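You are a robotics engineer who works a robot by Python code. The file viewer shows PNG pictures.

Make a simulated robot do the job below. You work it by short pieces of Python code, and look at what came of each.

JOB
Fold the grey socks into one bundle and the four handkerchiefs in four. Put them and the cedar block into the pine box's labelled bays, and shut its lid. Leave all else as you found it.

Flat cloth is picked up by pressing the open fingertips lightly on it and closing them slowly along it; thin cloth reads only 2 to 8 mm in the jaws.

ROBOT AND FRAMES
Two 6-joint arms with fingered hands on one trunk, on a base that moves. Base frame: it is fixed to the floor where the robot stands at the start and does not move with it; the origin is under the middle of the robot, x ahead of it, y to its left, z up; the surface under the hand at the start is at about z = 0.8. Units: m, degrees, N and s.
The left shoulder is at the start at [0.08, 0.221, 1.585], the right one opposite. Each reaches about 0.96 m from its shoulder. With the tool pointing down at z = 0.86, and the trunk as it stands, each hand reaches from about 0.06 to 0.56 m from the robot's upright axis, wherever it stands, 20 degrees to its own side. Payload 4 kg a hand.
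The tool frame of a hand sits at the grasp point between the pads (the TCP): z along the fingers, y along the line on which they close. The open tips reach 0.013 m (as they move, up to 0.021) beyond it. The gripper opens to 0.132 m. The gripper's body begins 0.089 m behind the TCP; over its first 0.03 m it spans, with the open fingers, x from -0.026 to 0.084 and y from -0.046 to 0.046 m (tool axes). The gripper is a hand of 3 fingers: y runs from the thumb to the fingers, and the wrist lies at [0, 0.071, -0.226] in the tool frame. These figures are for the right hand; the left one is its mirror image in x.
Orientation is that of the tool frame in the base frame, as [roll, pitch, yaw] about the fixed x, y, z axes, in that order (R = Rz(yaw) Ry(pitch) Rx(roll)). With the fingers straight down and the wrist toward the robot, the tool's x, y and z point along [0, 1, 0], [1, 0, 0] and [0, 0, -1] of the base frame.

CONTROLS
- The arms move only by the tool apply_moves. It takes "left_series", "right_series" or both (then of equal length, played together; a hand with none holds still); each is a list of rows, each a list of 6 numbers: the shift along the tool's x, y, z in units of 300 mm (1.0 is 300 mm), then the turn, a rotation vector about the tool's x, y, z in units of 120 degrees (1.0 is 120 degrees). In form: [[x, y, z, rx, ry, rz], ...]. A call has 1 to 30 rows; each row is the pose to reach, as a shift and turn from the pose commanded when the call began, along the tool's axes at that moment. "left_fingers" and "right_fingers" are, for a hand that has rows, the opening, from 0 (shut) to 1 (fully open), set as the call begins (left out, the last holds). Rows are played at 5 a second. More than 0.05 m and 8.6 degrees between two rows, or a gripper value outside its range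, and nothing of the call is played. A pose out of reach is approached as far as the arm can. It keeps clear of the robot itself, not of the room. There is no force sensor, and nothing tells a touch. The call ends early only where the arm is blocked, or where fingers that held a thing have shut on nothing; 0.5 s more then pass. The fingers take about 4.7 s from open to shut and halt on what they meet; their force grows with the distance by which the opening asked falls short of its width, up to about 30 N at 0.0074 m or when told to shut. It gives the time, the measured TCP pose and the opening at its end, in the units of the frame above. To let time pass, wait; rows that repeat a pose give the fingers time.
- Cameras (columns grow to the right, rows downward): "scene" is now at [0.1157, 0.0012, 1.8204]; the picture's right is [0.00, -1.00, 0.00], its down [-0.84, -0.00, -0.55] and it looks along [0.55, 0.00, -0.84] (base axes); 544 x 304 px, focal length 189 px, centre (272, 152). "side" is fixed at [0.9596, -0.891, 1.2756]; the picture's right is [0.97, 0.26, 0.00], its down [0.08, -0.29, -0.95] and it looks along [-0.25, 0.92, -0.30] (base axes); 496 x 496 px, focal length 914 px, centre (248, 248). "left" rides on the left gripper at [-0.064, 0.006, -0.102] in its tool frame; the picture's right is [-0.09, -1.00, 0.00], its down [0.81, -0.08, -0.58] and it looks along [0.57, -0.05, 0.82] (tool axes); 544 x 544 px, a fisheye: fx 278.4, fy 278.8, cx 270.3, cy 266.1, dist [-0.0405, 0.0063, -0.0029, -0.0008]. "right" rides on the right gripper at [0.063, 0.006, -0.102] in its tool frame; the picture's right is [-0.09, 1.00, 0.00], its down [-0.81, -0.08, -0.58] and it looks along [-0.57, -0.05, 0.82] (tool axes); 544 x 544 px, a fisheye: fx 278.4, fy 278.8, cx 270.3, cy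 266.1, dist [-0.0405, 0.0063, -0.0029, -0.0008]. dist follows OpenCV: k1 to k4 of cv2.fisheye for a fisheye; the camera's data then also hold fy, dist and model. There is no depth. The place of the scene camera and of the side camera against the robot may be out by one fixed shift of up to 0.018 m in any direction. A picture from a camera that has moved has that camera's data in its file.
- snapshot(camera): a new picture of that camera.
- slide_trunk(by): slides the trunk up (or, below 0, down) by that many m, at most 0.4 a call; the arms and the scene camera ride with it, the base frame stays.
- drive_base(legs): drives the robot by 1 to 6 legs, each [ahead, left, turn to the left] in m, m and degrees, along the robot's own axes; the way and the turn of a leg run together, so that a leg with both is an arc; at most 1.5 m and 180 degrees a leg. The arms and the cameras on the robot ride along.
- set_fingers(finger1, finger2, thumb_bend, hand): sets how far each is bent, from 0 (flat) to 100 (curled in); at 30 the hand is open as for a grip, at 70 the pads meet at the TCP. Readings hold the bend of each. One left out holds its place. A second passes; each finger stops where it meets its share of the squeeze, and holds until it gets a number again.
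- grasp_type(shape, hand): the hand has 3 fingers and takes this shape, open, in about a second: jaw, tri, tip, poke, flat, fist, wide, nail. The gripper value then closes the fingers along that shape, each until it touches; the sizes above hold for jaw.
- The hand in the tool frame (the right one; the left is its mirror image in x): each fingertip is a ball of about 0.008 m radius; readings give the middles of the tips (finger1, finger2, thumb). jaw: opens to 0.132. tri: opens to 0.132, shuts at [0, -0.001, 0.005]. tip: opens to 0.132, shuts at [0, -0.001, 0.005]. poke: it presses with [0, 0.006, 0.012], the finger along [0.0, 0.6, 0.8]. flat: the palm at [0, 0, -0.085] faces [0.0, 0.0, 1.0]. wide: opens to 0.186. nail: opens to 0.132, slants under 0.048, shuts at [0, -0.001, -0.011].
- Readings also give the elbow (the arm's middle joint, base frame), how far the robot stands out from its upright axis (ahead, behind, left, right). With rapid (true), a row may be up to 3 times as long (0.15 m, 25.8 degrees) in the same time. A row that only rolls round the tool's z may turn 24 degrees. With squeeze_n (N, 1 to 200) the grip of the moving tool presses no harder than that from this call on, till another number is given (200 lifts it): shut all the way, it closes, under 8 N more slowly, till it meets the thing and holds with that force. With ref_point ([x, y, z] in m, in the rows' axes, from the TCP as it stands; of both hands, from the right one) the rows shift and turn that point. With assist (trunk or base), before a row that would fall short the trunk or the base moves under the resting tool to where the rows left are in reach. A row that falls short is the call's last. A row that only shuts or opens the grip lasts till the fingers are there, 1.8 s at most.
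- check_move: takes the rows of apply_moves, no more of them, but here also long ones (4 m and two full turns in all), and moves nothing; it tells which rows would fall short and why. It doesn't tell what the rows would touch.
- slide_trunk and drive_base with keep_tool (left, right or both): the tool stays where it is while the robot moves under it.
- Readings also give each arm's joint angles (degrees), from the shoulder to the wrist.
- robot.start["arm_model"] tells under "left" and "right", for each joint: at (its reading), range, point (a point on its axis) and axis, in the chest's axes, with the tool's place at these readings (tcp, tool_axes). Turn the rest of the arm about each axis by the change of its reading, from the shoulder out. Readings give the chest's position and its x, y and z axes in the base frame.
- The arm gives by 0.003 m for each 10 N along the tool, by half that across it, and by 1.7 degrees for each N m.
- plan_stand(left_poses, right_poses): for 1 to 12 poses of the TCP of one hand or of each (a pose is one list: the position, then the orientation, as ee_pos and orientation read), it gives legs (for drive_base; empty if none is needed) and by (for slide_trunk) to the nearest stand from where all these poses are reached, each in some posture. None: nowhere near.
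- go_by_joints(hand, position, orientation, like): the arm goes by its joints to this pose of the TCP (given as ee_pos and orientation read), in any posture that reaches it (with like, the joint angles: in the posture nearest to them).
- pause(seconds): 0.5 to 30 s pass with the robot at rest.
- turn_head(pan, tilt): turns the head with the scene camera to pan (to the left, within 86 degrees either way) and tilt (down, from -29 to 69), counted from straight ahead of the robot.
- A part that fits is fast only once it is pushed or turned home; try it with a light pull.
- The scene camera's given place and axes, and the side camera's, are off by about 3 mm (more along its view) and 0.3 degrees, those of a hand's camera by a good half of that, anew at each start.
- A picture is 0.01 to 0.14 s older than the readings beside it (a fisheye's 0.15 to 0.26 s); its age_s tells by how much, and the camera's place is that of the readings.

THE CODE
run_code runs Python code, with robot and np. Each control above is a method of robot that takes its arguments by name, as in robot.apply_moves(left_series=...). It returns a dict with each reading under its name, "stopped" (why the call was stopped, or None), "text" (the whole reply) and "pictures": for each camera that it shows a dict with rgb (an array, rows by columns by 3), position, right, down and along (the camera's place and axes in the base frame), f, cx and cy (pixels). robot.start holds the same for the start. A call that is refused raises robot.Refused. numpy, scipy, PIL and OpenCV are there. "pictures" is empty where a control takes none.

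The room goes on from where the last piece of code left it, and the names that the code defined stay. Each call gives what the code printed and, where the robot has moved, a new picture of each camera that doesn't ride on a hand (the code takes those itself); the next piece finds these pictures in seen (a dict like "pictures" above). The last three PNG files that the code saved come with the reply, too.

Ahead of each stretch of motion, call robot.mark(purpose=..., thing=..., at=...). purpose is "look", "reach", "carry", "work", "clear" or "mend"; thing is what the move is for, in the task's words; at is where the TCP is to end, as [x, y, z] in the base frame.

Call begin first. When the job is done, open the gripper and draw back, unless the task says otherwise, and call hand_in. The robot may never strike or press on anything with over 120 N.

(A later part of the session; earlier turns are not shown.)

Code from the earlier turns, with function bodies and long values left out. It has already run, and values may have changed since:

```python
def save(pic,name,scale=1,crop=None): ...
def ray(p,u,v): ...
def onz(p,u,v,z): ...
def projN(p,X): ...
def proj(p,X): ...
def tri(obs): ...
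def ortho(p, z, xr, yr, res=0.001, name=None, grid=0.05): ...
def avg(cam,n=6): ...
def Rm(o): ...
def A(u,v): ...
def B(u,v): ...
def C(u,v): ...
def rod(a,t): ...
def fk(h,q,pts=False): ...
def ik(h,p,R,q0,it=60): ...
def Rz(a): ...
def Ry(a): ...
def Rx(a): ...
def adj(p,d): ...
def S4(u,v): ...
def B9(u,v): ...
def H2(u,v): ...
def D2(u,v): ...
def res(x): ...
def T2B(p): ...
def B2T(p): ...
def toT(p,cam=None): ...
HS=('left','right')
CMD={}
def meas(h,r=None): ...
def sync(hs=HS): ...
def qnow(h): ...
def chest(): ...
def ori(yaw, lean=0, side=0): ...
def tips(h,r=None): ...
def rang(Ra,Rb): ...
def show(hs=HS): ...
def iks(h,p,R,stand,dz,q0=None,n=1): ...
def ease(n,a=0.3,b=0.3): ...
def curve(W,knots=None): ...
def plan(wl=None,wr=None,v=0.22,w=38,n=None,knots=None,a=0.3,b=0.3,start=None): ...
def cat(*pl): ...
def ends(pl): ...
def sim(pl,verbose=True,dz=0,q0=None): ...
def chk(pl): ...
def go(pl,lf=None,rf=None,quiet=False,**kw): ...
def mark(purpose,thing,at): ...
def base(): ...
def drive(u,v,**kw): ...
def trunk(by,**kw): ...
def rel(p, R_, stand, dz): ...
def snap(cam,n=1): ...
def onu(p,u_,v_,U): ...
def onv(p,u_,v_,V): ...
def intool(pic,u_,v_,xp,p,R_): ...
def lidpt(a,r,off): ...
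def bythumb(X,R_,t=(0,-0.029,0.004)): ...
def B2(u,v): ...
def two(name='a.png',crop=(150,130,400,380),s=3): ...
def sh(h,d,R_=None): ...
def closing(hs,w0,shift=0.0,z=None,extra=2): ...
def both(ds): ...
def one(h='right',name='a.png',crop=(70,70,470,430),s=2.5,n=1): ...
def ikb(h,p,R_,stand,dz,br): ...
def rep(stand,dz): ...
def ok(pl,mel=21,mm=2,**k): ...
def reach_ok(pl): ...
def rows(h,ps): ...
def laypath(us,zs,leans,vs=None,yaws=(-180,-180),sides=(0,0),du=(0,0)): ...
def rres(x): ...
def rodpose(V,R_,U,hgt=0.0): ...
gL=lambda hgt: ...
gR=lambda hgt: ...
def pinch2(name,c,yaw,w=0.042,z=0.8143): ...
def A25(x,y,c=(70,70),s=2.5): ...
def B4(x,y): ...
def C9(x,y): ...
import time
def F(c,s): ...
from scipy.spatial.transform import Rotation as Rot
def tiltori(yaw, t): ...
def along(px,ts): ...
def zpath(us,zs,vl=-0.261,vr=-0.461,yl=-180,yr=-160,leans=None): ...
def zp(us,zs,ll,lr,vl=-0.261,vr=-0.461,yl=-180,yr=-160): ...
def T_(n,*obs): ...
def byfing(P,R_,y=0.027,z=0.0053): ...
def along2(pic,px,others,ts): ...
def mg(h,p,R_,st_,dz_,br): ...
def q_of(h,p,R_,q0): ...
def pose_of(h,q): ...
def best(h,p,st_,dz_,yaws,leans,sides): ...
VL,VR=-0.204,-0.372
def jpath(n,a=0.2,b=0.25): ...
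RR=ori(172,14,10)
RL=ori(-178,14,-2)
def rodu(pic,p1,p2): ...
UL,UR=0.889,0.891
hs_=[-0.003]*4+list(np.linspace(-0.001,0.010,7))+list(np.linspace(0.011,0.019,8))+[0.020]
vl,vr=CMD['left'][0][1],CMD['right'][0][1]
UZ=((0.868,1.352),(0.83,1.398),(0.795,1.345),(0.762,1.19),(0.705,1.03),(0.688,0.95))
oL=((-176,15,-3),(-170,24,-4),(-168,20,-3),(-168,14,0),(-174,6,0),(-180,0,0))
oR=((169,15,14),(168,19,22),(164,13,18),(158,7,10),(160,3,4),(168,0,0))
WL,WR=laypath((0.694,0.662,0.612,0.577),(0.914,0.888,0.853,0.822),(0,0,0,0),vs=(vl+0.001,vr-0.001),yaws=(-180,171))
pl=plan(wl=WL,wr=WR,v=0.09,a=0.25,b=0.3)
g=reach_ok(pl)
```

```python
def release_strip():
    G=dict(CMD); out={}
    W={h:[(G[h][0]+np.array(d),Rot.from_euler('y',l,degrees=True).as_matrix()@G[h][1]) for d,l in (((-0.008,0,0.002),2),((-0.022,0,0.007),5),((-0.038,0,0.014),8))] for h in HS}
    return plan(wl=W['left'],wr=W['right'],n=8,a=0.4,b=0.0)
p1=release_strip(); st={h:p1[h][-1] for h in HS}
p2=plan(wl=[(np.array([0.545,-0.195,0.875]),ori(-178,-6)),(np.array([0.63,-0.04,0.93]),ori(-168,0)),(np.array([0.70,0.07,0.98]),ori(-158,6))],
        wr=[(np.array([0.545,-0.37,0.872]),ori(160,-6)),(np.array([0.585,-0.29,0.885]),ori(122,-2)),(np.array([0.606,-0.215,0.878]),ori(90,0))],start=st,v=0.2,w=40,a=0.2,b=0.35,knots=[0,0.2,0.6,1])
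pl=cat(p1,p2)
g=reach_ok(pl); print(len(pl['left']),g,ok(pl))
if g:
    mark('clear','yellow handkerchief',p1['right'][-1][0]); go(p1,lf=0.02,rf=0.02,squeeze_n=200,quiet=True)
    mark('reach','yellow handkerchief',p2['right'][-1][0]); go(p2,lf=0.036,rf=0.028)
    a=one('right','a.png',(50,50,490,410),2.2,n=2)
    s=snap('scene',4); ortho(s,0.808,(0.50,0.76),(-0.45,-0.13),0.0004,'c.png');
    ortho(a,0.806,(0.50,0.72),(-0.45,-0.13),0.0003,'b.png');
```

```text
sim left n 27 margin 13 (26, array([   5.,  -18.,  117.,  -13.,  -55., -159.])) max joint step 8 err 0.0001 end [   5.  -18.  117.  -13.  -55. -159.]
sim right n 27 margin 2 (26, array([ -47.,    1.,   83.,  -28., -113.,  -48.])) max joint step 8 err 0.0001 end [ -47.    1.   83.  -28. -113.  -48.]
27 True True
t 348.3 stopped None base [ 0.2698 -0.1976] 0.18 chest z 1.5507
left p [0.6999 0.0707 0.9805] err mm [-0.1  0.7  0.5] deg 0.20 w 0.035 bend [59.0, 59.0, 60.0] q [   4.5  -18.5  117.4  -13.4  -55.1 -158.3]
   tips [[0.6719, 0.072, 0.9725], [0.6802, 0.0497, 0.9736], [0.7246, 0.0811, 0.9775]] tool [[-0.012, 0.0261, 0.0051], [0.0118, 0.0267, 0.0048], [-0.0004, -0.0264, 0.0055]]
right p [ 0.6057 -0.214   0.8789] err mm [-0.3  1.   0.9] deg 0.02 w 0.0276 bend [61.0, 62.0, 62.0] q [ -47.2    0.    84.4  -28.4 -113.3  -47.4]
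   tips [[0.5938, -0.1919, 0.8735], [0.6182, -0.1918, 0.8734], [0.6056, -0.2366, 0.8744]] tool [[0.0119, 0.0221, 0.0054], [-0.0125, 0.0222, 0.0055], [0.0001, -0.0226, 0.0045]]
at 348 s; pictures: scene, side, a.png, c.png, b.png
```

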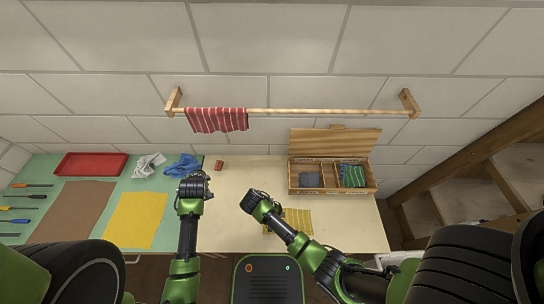

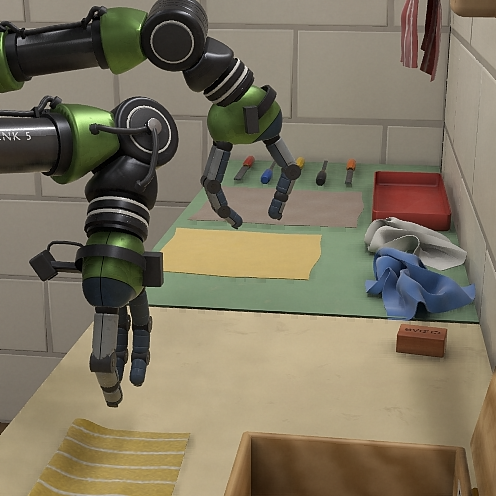

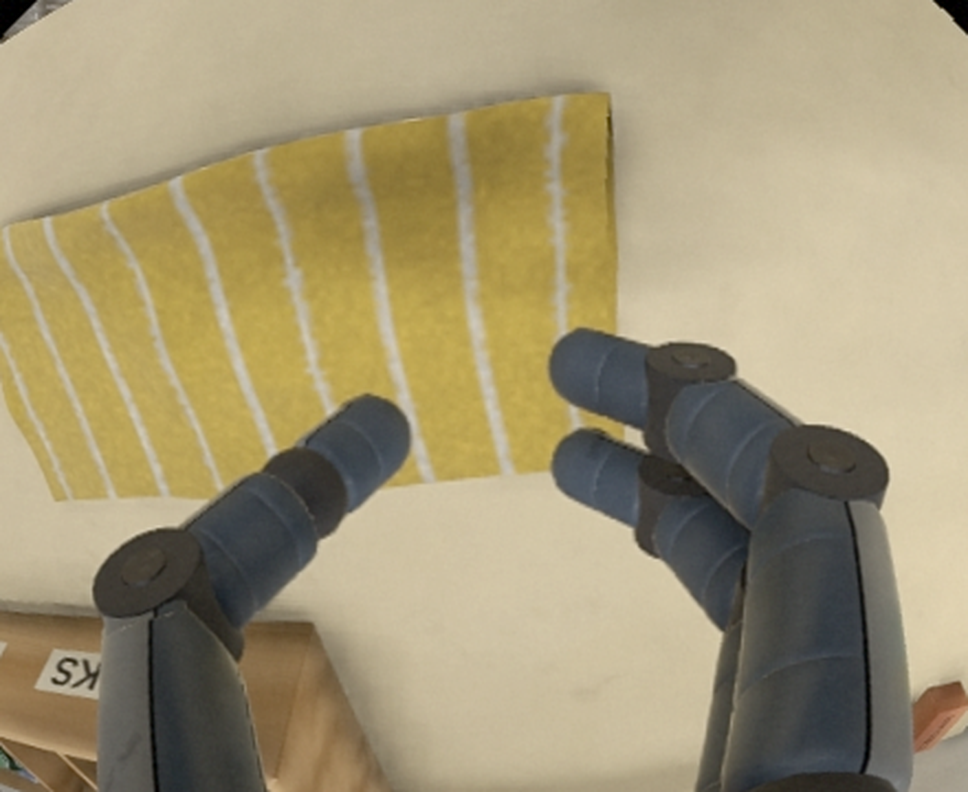

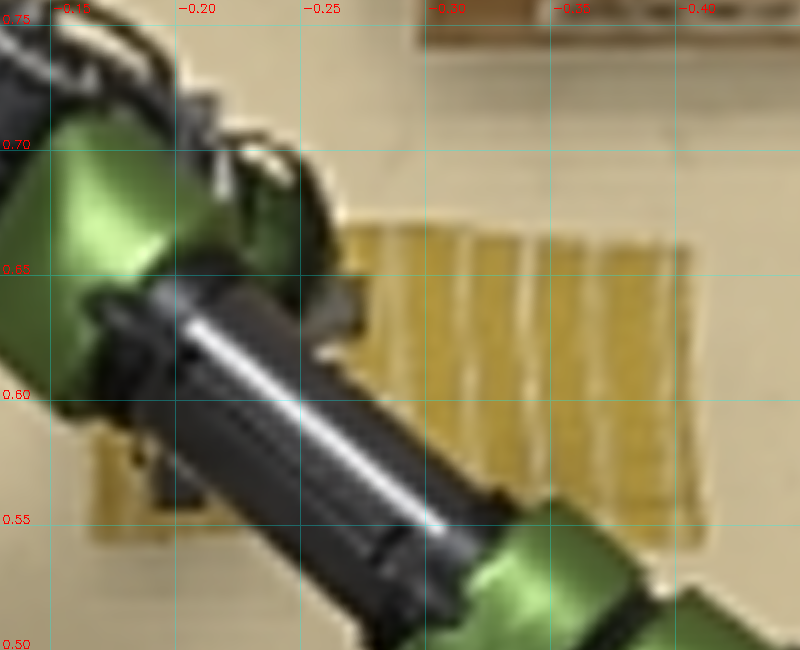

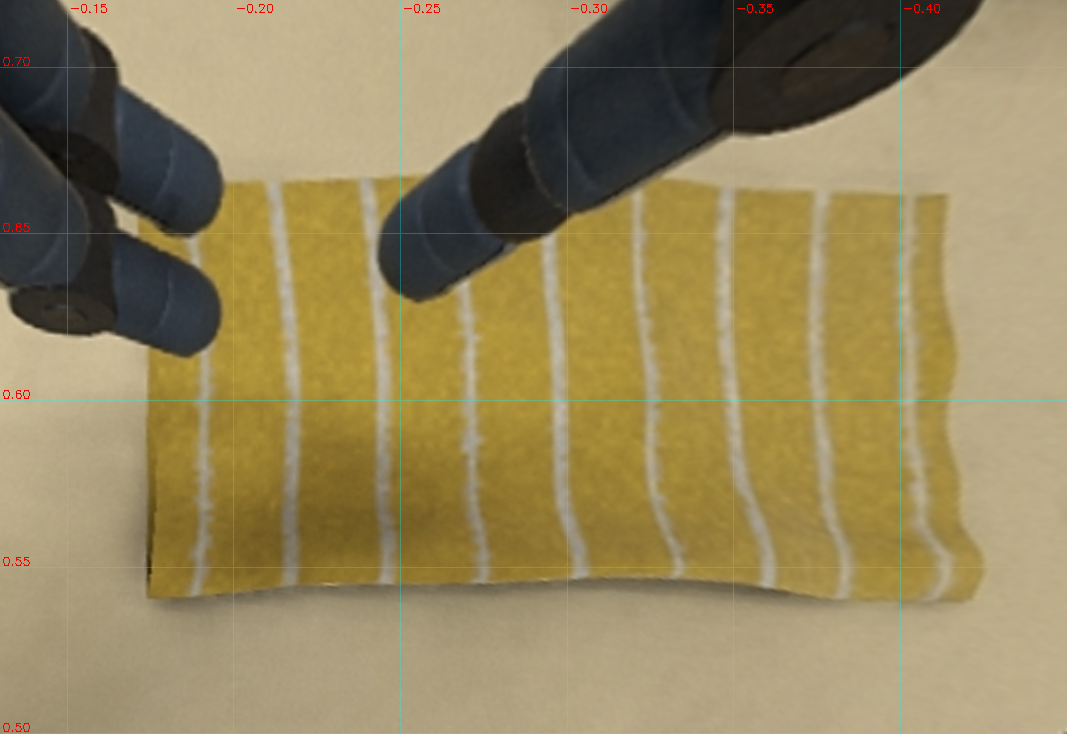

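```python
def endpinch(name,c,yaw,w=0.028,z=0.8141,sq=15):
    pl=plan(wr=[(np.array([c[0],c[1],0.84]),ori(yaw)),(np.array([c[0],c[1],z]),ori(yaw))],v=0.09,b=0.6)
    if not reach_ok(pl): return False
    mark('reach',name,pl['right'][-1][0]); go(pl,rf=w,quiet=True)
    gv=meas('right')[0][2]-CMD['right'][0][2]; print('give',gv); show(['right'])
    one('right','a.png',(70,70,470,430),2.2,n=1)
    if gv<0.0007: return False
    mark('work',name,CMD['right'][0]); go(closing(['right'],w,0,extra=1),rf=0,squeeze_n=sq); return True
if endpinch('yellow handkerchief',(0.604,-0.2025),90,z=0.8132):
    W=[(np.array([0.604,-0.212,0.85]),ori(90,0,3)),(np.array([0.604,-0.272,0.886]),ori(90,0,13))]
    pl=plan(wr=W,v=0.09)
    if reach_ok(pl):
        mark('work','yellow handkerchief',W[-1][0]); go(pl)
        a=one('right','b.png',(70,70,470,430),2.2,n=1)
        s=snap('scene',3); ortho(s,0.805,(0.50,0.76),(-0.45,-0.13),0.0004,'c.png');
```

```text
give 0.0022999999999999687
t 350.0 stopped None base [ 0.2698 -0.1976] 0.18 chest z 1.5507
right p [ 0.604  -0.2012  0.8155] err mm [-0.   1.3  2.3] deg 0.02 w 0.0279 bend [62.0, 62.0, 62.0] q [ -48.7    4.7   67.9  -25.9 -103.3  -40.3]
   tips [[0.5921, -0.1791, 0.8101], [0.6165, -0.179, 0.81], [0.6039, -0.2238, 0.811]] tool [[0.0119, 0.0221, 0.0054], [-0.0125, 0.0222, 0.0055], [0.0001, -0.0226, 0.0045]]
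t 353.2 stopped None base [ 0.2698 -0.1976] 0.18 chest z 1.5507
right p [ 0.6042 -0.2012  0.8154] err mm [0.2 1.3 2.2] deg 0.02 w 0.0 bend [71.0, 71.0, 70.0] q [ -48.7    4.7   67.9  -25.9 -103.3  -40.3]
   tips [[0.5922, -0.1958, 0.8102], [0.6163, -0.1962, 0.8105], [0.6048, -0.2074, 0.8119]] tool [[0.012, 0.0054, 0.0052], [-0.0121, 0.005, 0.0049], [-0.0006, -0.0062, 0.0035]]
t 355.5 stopped None base [ 0.2698 -0.1976] 0.18 chest z 1.5507
right p [ 0.6035 -0.271   0.8868] err mm [-0.5  1.   0.8] deg 0.29 w 0.0 bend [71.0, 71.0, 70.0] q [ -33.3  -11.7   99.2  -22.9 -101.8  -58.6]
   tips [[0.5915, -0.2646, 0.8829], [0.6156, -0.265, 0.8832], [0.6042, -0.2763, 0.882]] tool [[0.012, 0.0054, 0.0052], [-0.0121, 0.005, 0.0049], [-0.0006, -0.0062, 0.0035]]
at 356 s; pictures: scene, side, a.png, b.png, c.png
```

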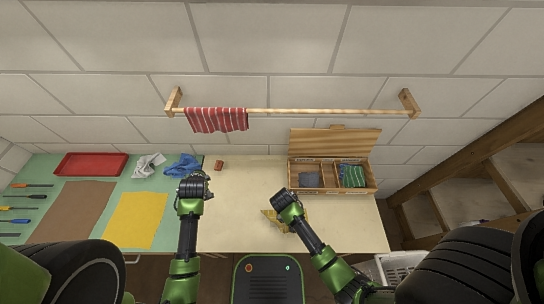

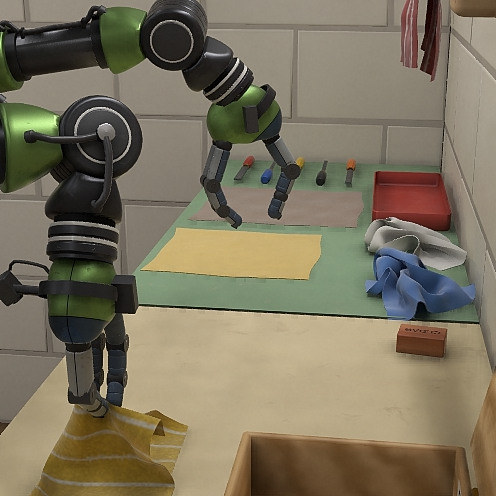

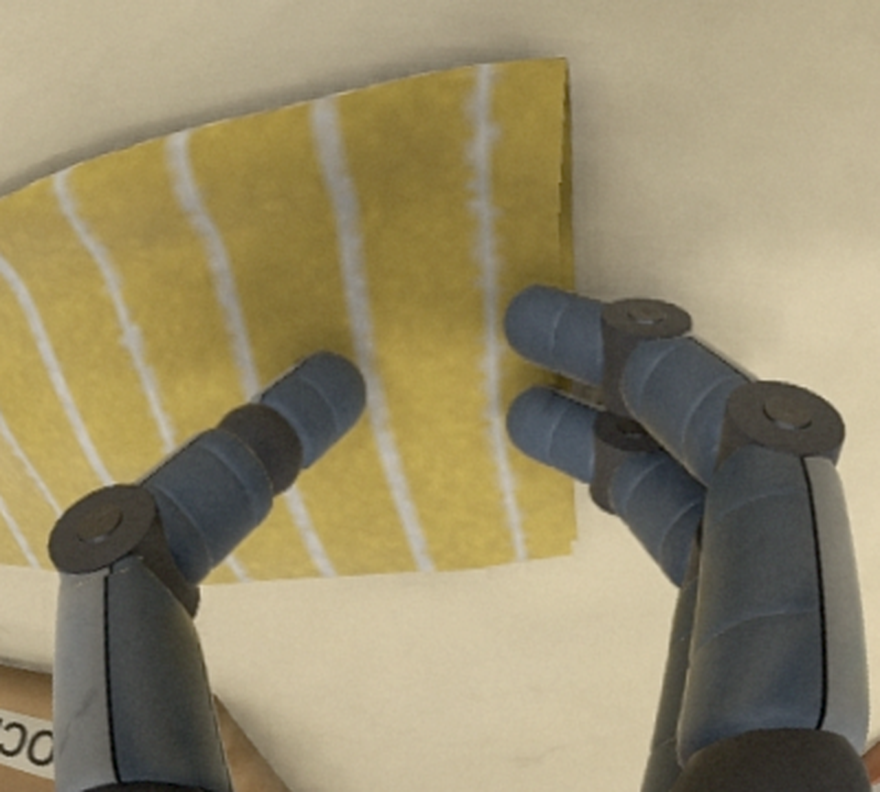

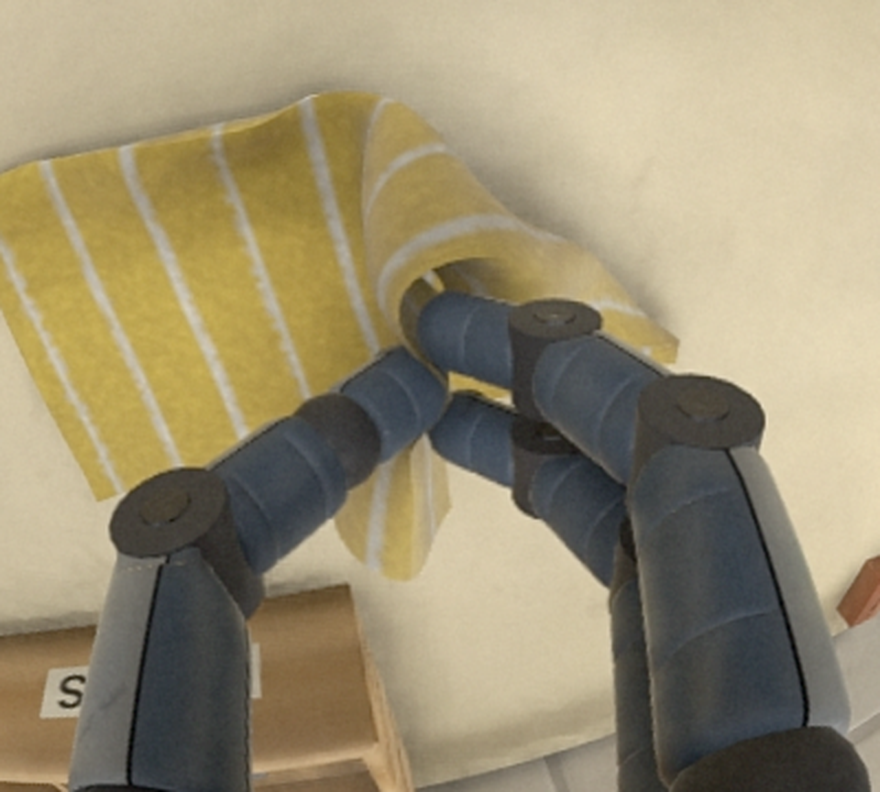

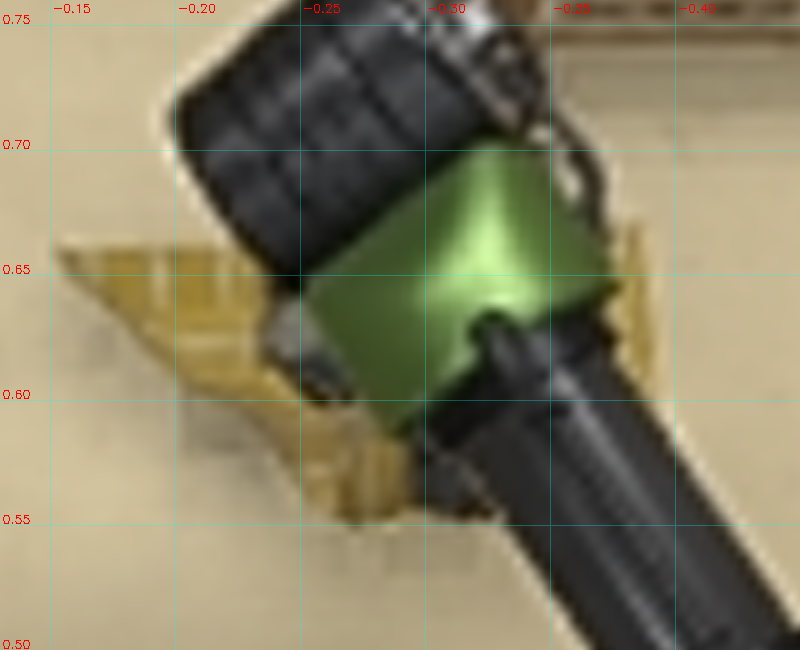

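```python
W=[(np.array([0.604,-0.222,0.856]),ori(90,0,4)),(np.array([0.604,-0.197,0.8185]),ori(90,0,0))]
pl=plan(wr=W,v=0.09,b=0.5)
assert reach_ok(pl)
mark('mend','yellow handkerchief',W[-1][0]); go(pl,quiet=True)
p0,R0=CMD['right']
ps=[(p0+np.array([0,0.012*min(i/7,1),0]),R0) for i in range(1,8)]+[(p0+np.array([0,0.011,0.006]),R0),(p0+np.array([0,0.007,0.015]),R0),(p0+np.array([0,0.003,0.022]),R0)]
go({'right':ps},rf=0.037)
a=one('right','b.png',(70,70,470,430),2.2,n=2)
ortho(a,0.805,(0.50,0.72),(-0.43,-0.11),0.0003,'c.png');
```

```text
t 360.5 stopped None base [ 0.2698 -0.1976] 0.18 chest z 1.5507
right p [ 0.6035 -0.193   0.8414] err mm [-0.5  1.   0.9] deg 0.16 w 0.0372 bend [59.0, 59.0, 59.0] q [ -49.6    3.8   73.6  -26.  -107.9  -41.7]
   tips [[0.5915, -0.1665, 0.8368], [0.6156, -0.1659, 0.8365], [0.6041, -0.22, 0.837]] tool [[0.0119, 0.0265, 0.0046], [-0.0122, 0.0271, 0.005], [-0.0006, -0.027, 0.0044]]
at 361 s; pictures: scene, side, b.png, c.png
```

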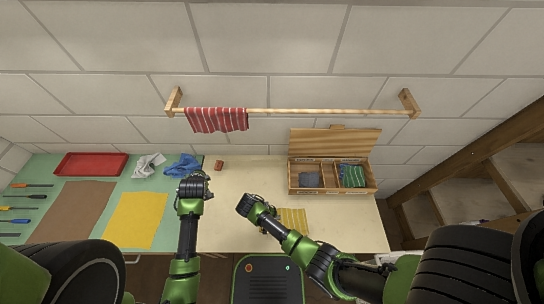

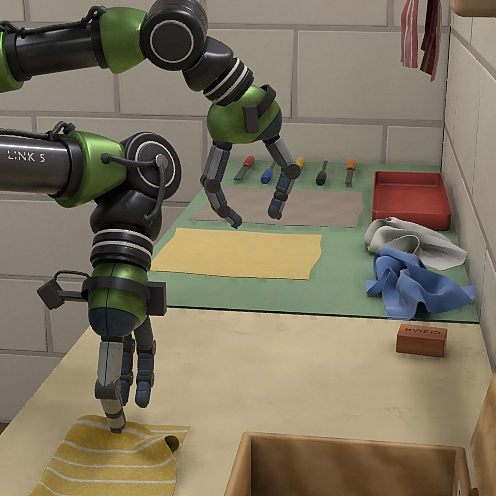

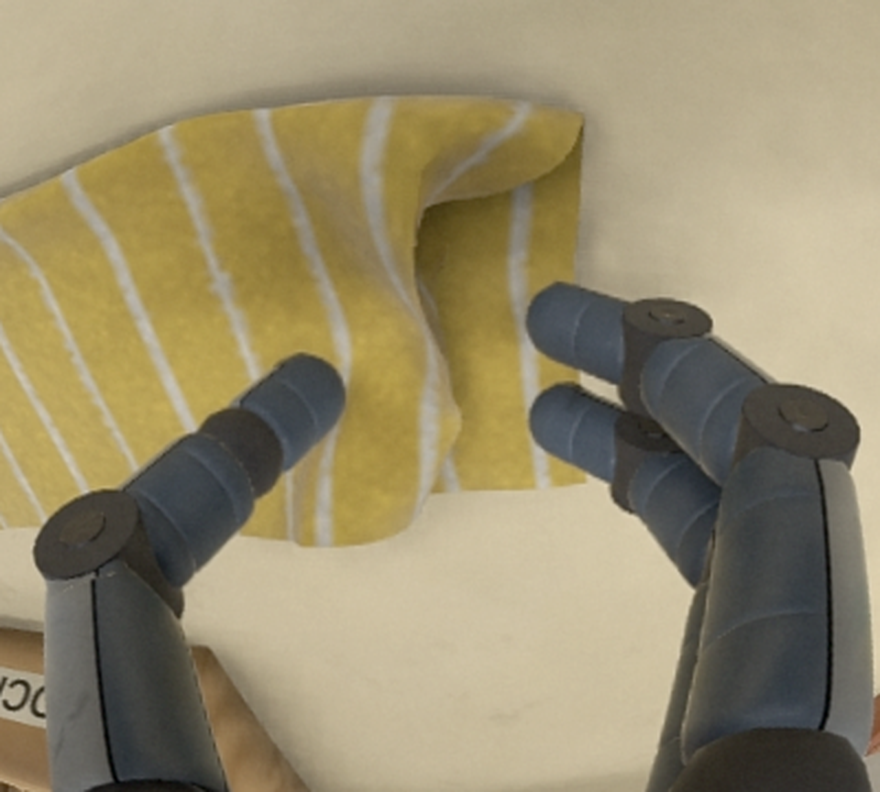

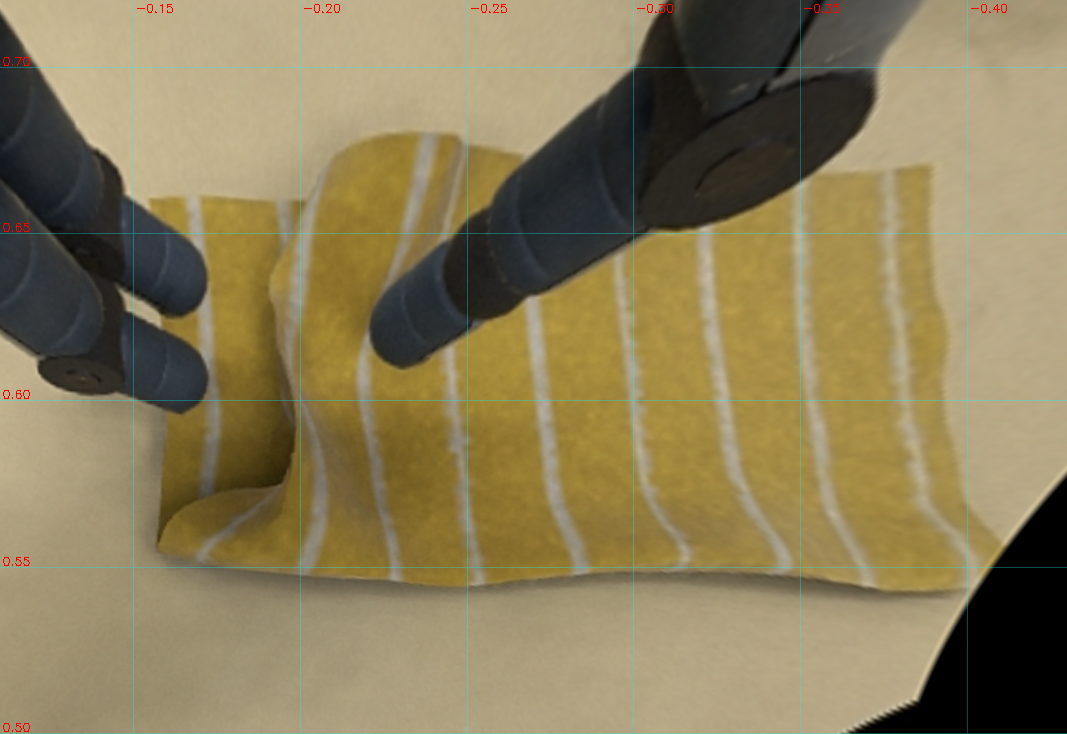

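```python
W=[(np.array([0.632,-0.204,0.842]),ori(90)),(np.array([0.638,-0.207,0.8185]),ori(90))]
pl=plan(wr=W,v=0.07,b=0.5)
assert reach_ok(pl)
mark('mend','yellow handkerchief',W[-1][0]); go(pl,rf=0.03,quiet=True)
a=one('right','a.png',(70,70,470,430),2.2,n=1)
go(closing(['right'],0.03,0,extra=0),rf=0,squeeze_n=10,quiet=True)
W=[(np.array([0.634,-0.208,0.845]),ori(90,0,12)),(np.array([0.626,-0.214,0.862]),ori(90,0,42))]
pl=plan(wr=W,v=0.08,b=0.4)
assert reach_ok(pl)
go(pl)
a=one('right','b.png',(70,70,470,430),2.2,n=1)
d=snap('side',3); save(d,'c.png',5,(30,360,230,496))
```

```text
t 367.4 stopped None base [ 0.2698 -0.1976] 0.18 chest z 1.5507
right p [ 0.6259 -0.2129  0.8633] err mm [-0.1  1.1  1.3] deg 0.36 w 0.0 bend [73.0, 71.0, 70.0] q [-21.2 -11.2  91.1   2.  -78.9 -69.3]
   tips [[0.6134, -0.2092, 0.8606], [0.6375, -0.2036, 0.863], [0.6252, -0.2148, 0.8562]] tool [[0.0125, 0.001, 0.0045], [-0.0117, 0.0067, 0.0065], [0.0007, -0.0061, 0.004]]
at 367 s; pictures: scene, side, a.png, b.png, c.png
```

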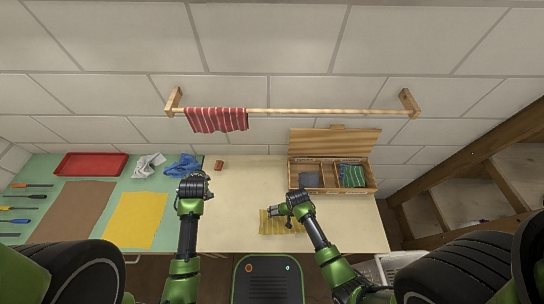

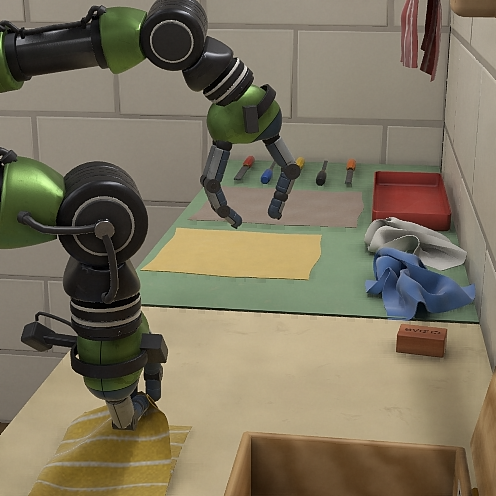

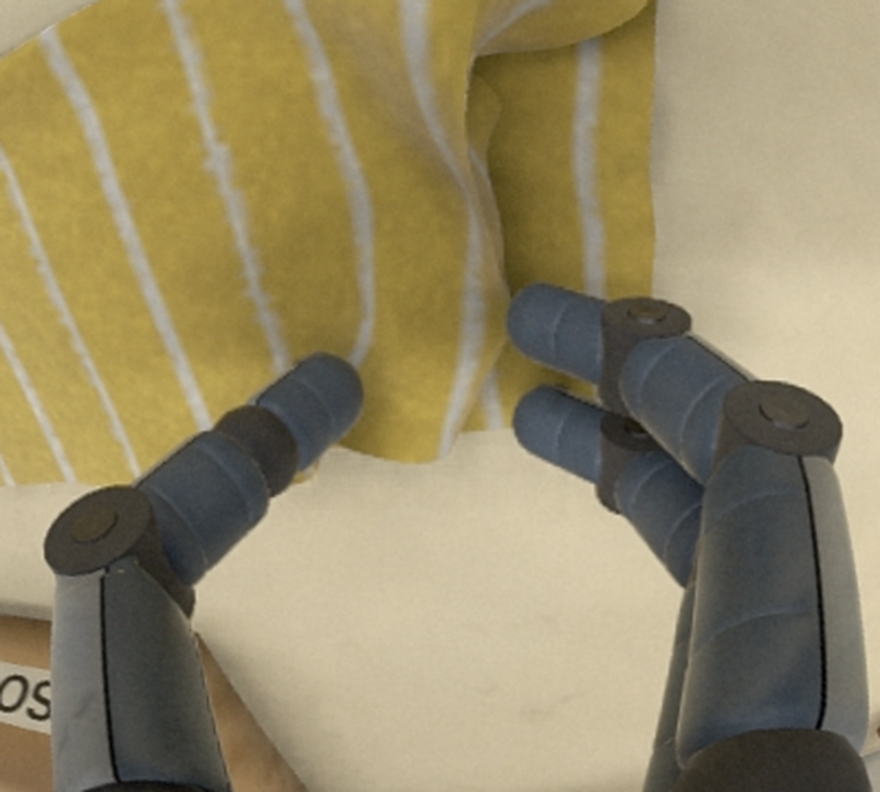

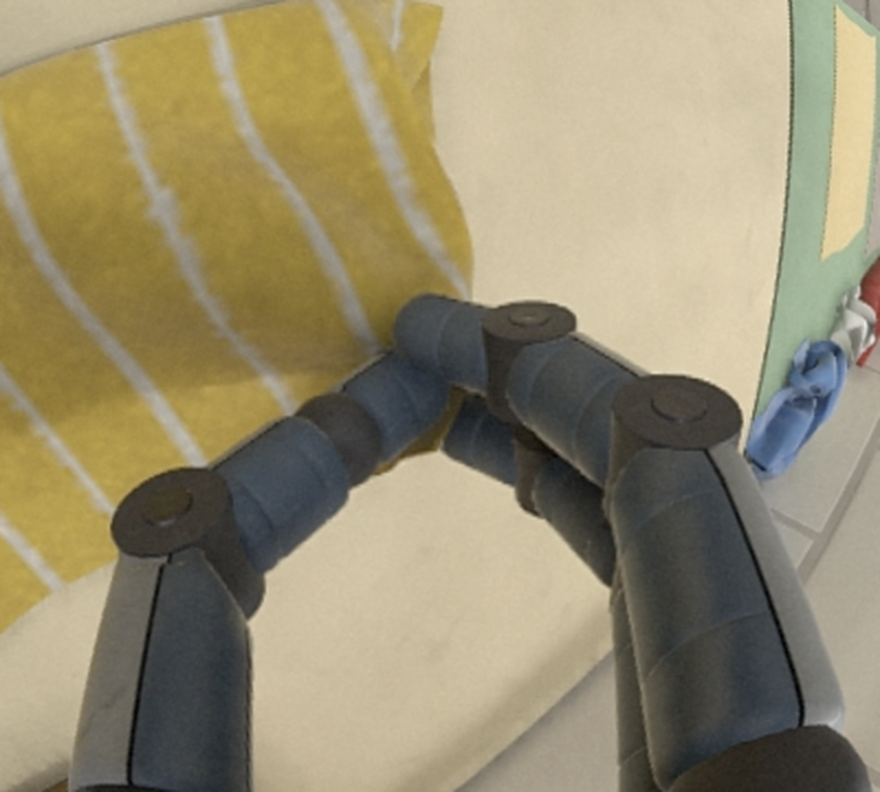

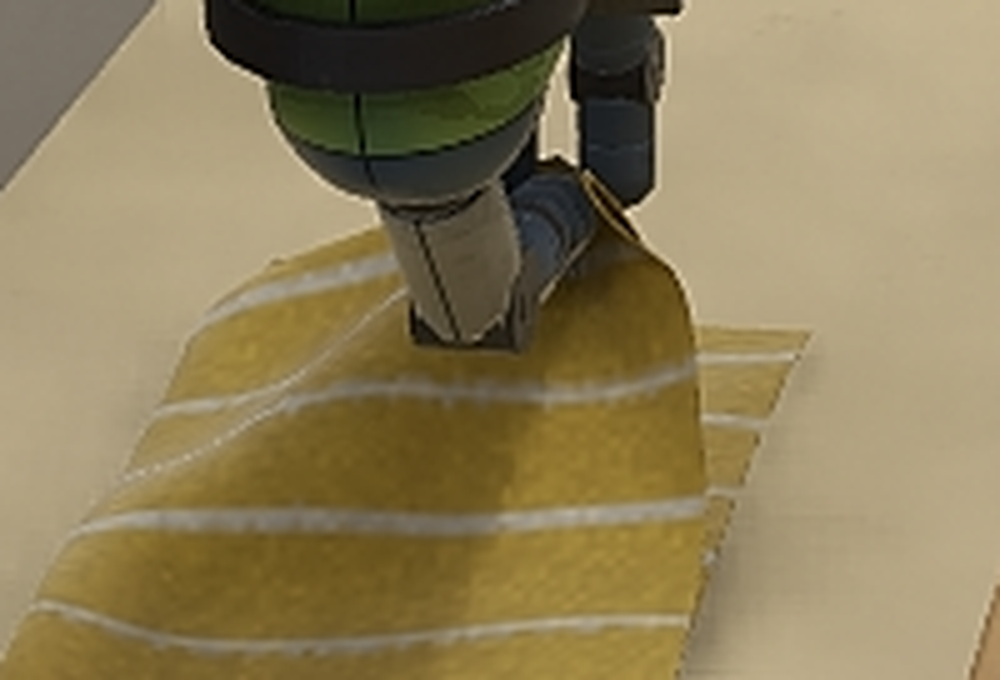

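```python
l=snap('left',4); uv=proj(l,np.array([0.62,-0.2,0.83])); print(uv)
c0=(int(uv[0])-60,int(uv[1])-45,int(uv[0])+60,int(uv[1])+45); l=one('left','a.png',c0,8,n=6)
s=snap('scene',6); save(s,'c.png',20,(252,198,302,240))
```

```text
[124.15779763 317.13574812]
at 367 s; pictures: a.png, c.png
```

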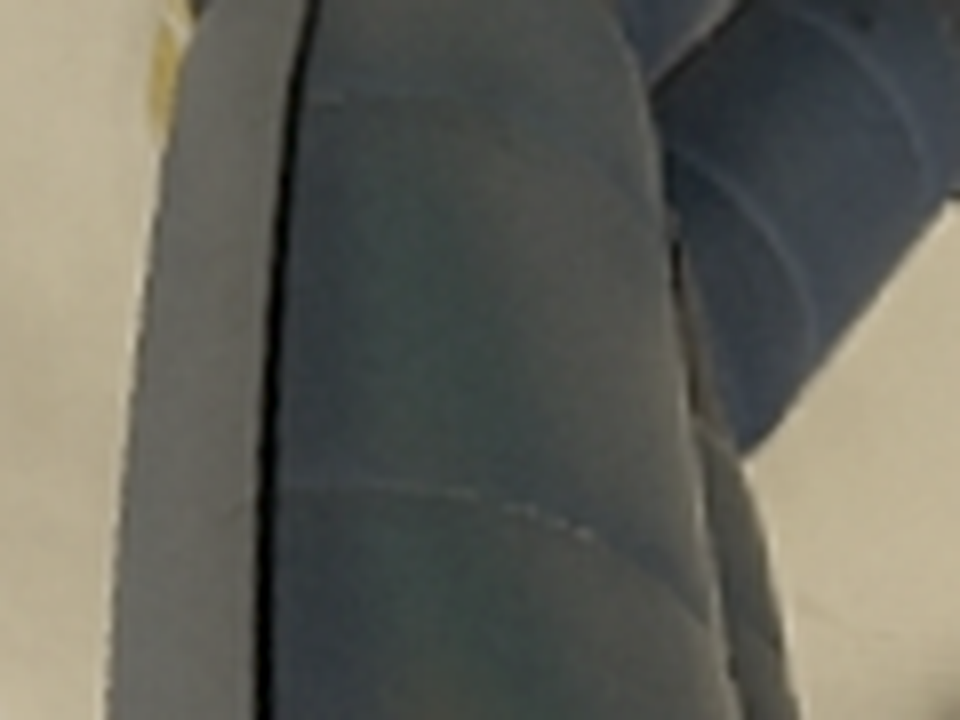

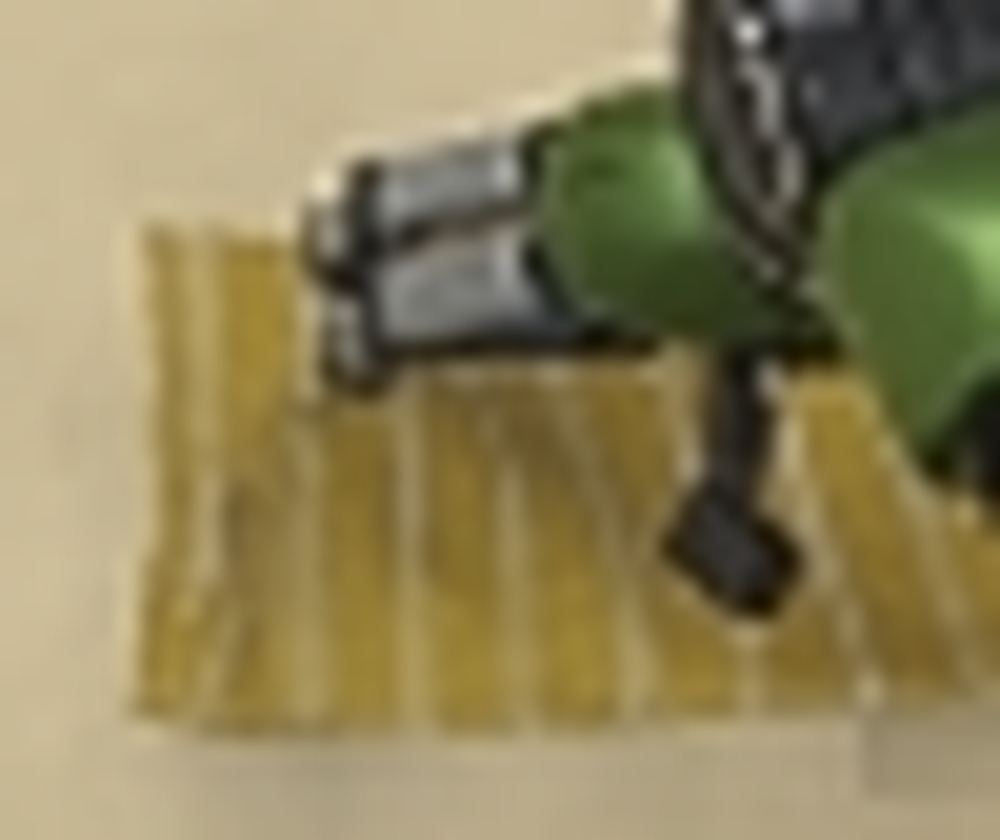

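```python
pl=plan(wl=[(np.array([0.665,0.0,0.95]),ori(-176,0))],wr=[(np.array([0.628,-0.207,0.858]),ori(90,0,66))],v=0.1,w=25)
g=reach_ok(pl); print(len(pl['right']),g,ok(pl))
if g:
    mark('mend','yellow handkerchief',pl['right'][-1][0]); go(pl)
    l=snap('left'); uv=proj(l,np.array([0.62,-0.2,0.83])); print(uv)
    c0=(int(uv[0])-70,int(uv[1])-55,int(uv[0])+70,int(uv[1])+55); l=one('left','a.png',c0,7,n=5)
    a=one('right','b.png',(70,70,470,430),2.2,n=1)
    s=snap('scene',6); save(s,'c.png',20,(252,198,302,240))
```

```text
sim left n 7 margin 4 (6, array([  -6.,  -20.,  115.,   -8.,  -55., -168.])) max joint step 2 err 0.0000 end [  -6.  -20.  115.   -8.  -55. -168.]
sim right n 7 margin 37 (0, array([-20., -11.,  90.,   3., -78., -71.])) max joint step 5 err 0.0000 end [ -7.  -9.  78.  28. -68. -93.]
7 True True
t 369.3 stopped None base [ 0.2698 -0.1976] 0.18 chest z 1.5507
left p [6.645e-01 5.000e-04 9.509e-01] err mm [-0.5  0.5  0.9] deg 0.23 w 0.035 bend [59.0, 59.0, 60.0] q [  -6.6  -21.1  115.7   -8.5  -55.2 -166.9]
   tips [[0.6376, 0.0106, 0.9458], [0.6388, -0.0132, 0.946], [0.6908, 0.0028, 0.9454]] tool [[-0.012, 0.0261, 0.0051], [0.0118, 0.0267, 0.0048], [-0.0004, -0.0264, 0.0055]]
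right p [ 0.6278 -0.2066  0.8591] err mm [-0.2  0.4  1.1] deg 0.34 w 0.0 bend [73.0, 71.0, 70.0] q [ -7.2  -9.8  78.7  27.9 -67.8 -93. ]
   tips [[0.6154, -0.202, 0.8582], [0.6396, -0.198, 0.8626], [0.6271, -0.2055, 0.8519]] tool [[0.0125, 0.001, 0.0045], [-0.0117, 0.0067, 0.0065], [0.0007, -0.0061, 0.004]]
[207.97972577 331.32884891]
at 369 s; pictures: scene, side, a.png, b.png, c.png
```

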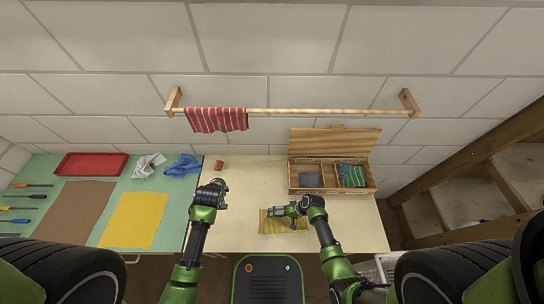

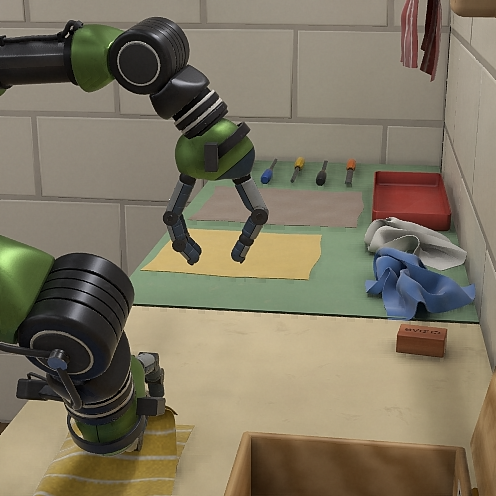

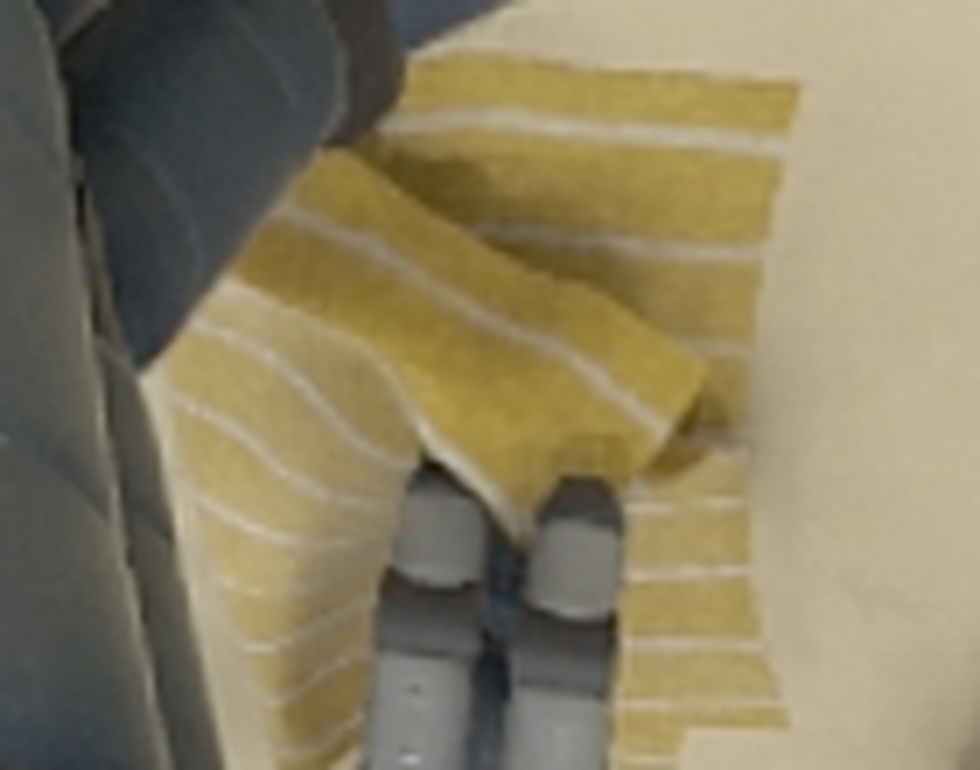

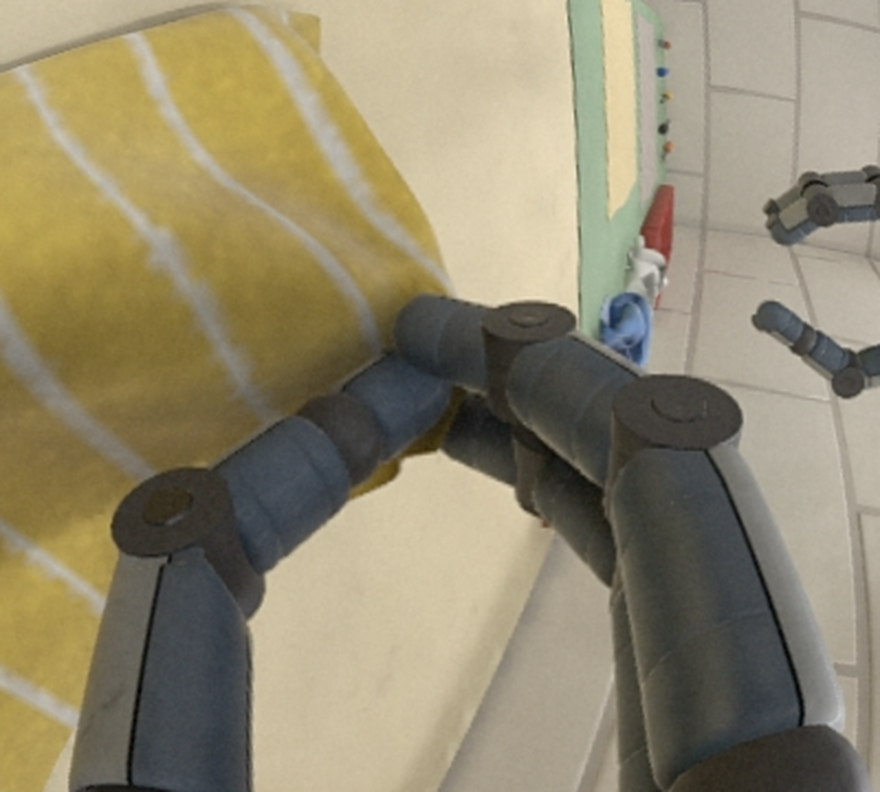

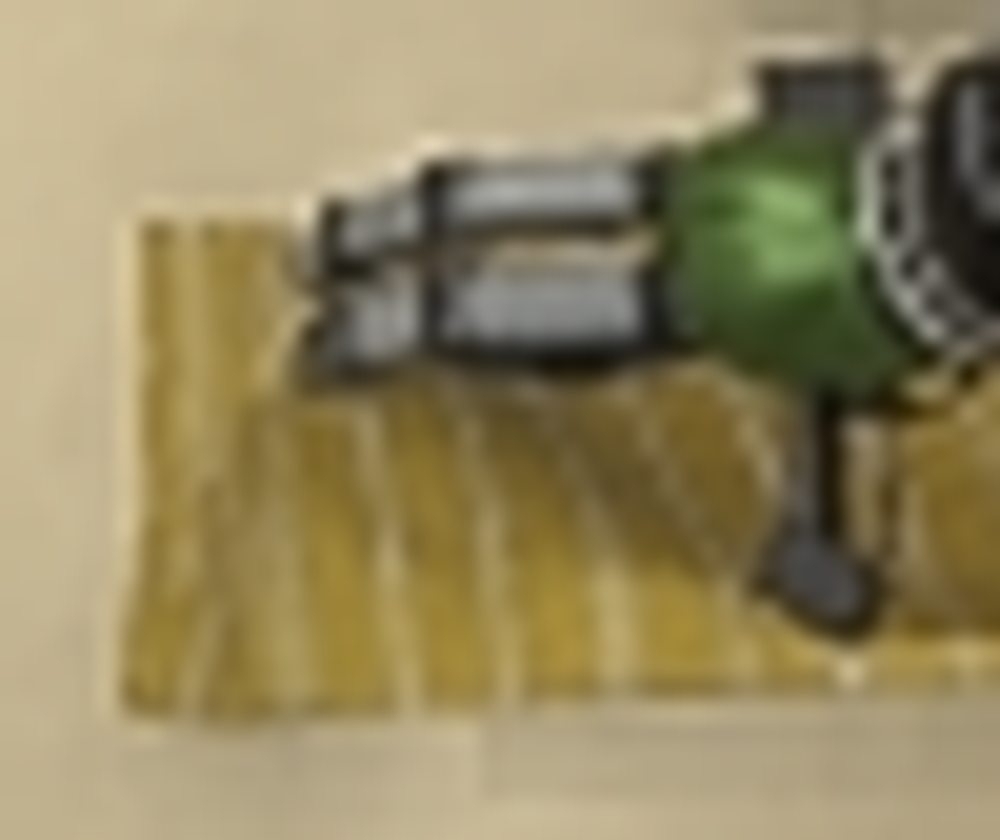

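```python
W=[(np.array([0.631,-0.209,0.840]),ori(90,0,56)),(np.array([0.634,-0.230,0.828]),ori(90,0,42)),(np.array([0.637,-0.243,0.819]),ori(90,0,26))]
pl=plan(wr=W,v=0.07,w=25,b=0.4)
g=reach_ok(pl); print(len(pl['right']),g,ok(pl))
if g:
    mark('mend','yellow handkerchief',pl['right'][-1][0]); go(pl)
    c0=(130,255,290,375); l=one('left','a.png',c0,6,n=3)
    a=one('right','b.png',(70,70,470,430),2.2,n=1)
```

```text
sim right n 11 margin 33 (10, array([-26.,  -6.,  81., -13., -82., -62.])) max joint step 5 err 0.0001 end [-26.  -6.  81. -13. -82. -62.]
11 True True
t 372.0 stopped None base [ 0.2698 -0.1976] 0.18 chest z 1.5507
right p [ 0.6367 -0.2421  0.8201] err mm [-0.3  0.9  1.1] deg 0.24 w 0.0 bend [73.0, 71.0, 70.0] q [-26.1  -6.4  82.4 -12.5 -82.3 -61.6]
   tips [[0.6242, -0.2392, 0.8165], [0.6484, -0.2332, 0.8172], [0.636, -0.2458, 0.8138]] tool [[0.0125, 0.001, 0.0045], [-0.0117, 0.0067, 0.0065], [0.0007, -0.0061, 0.004]]
at 372 s; pictures: scene, side, a.png, b.png
```

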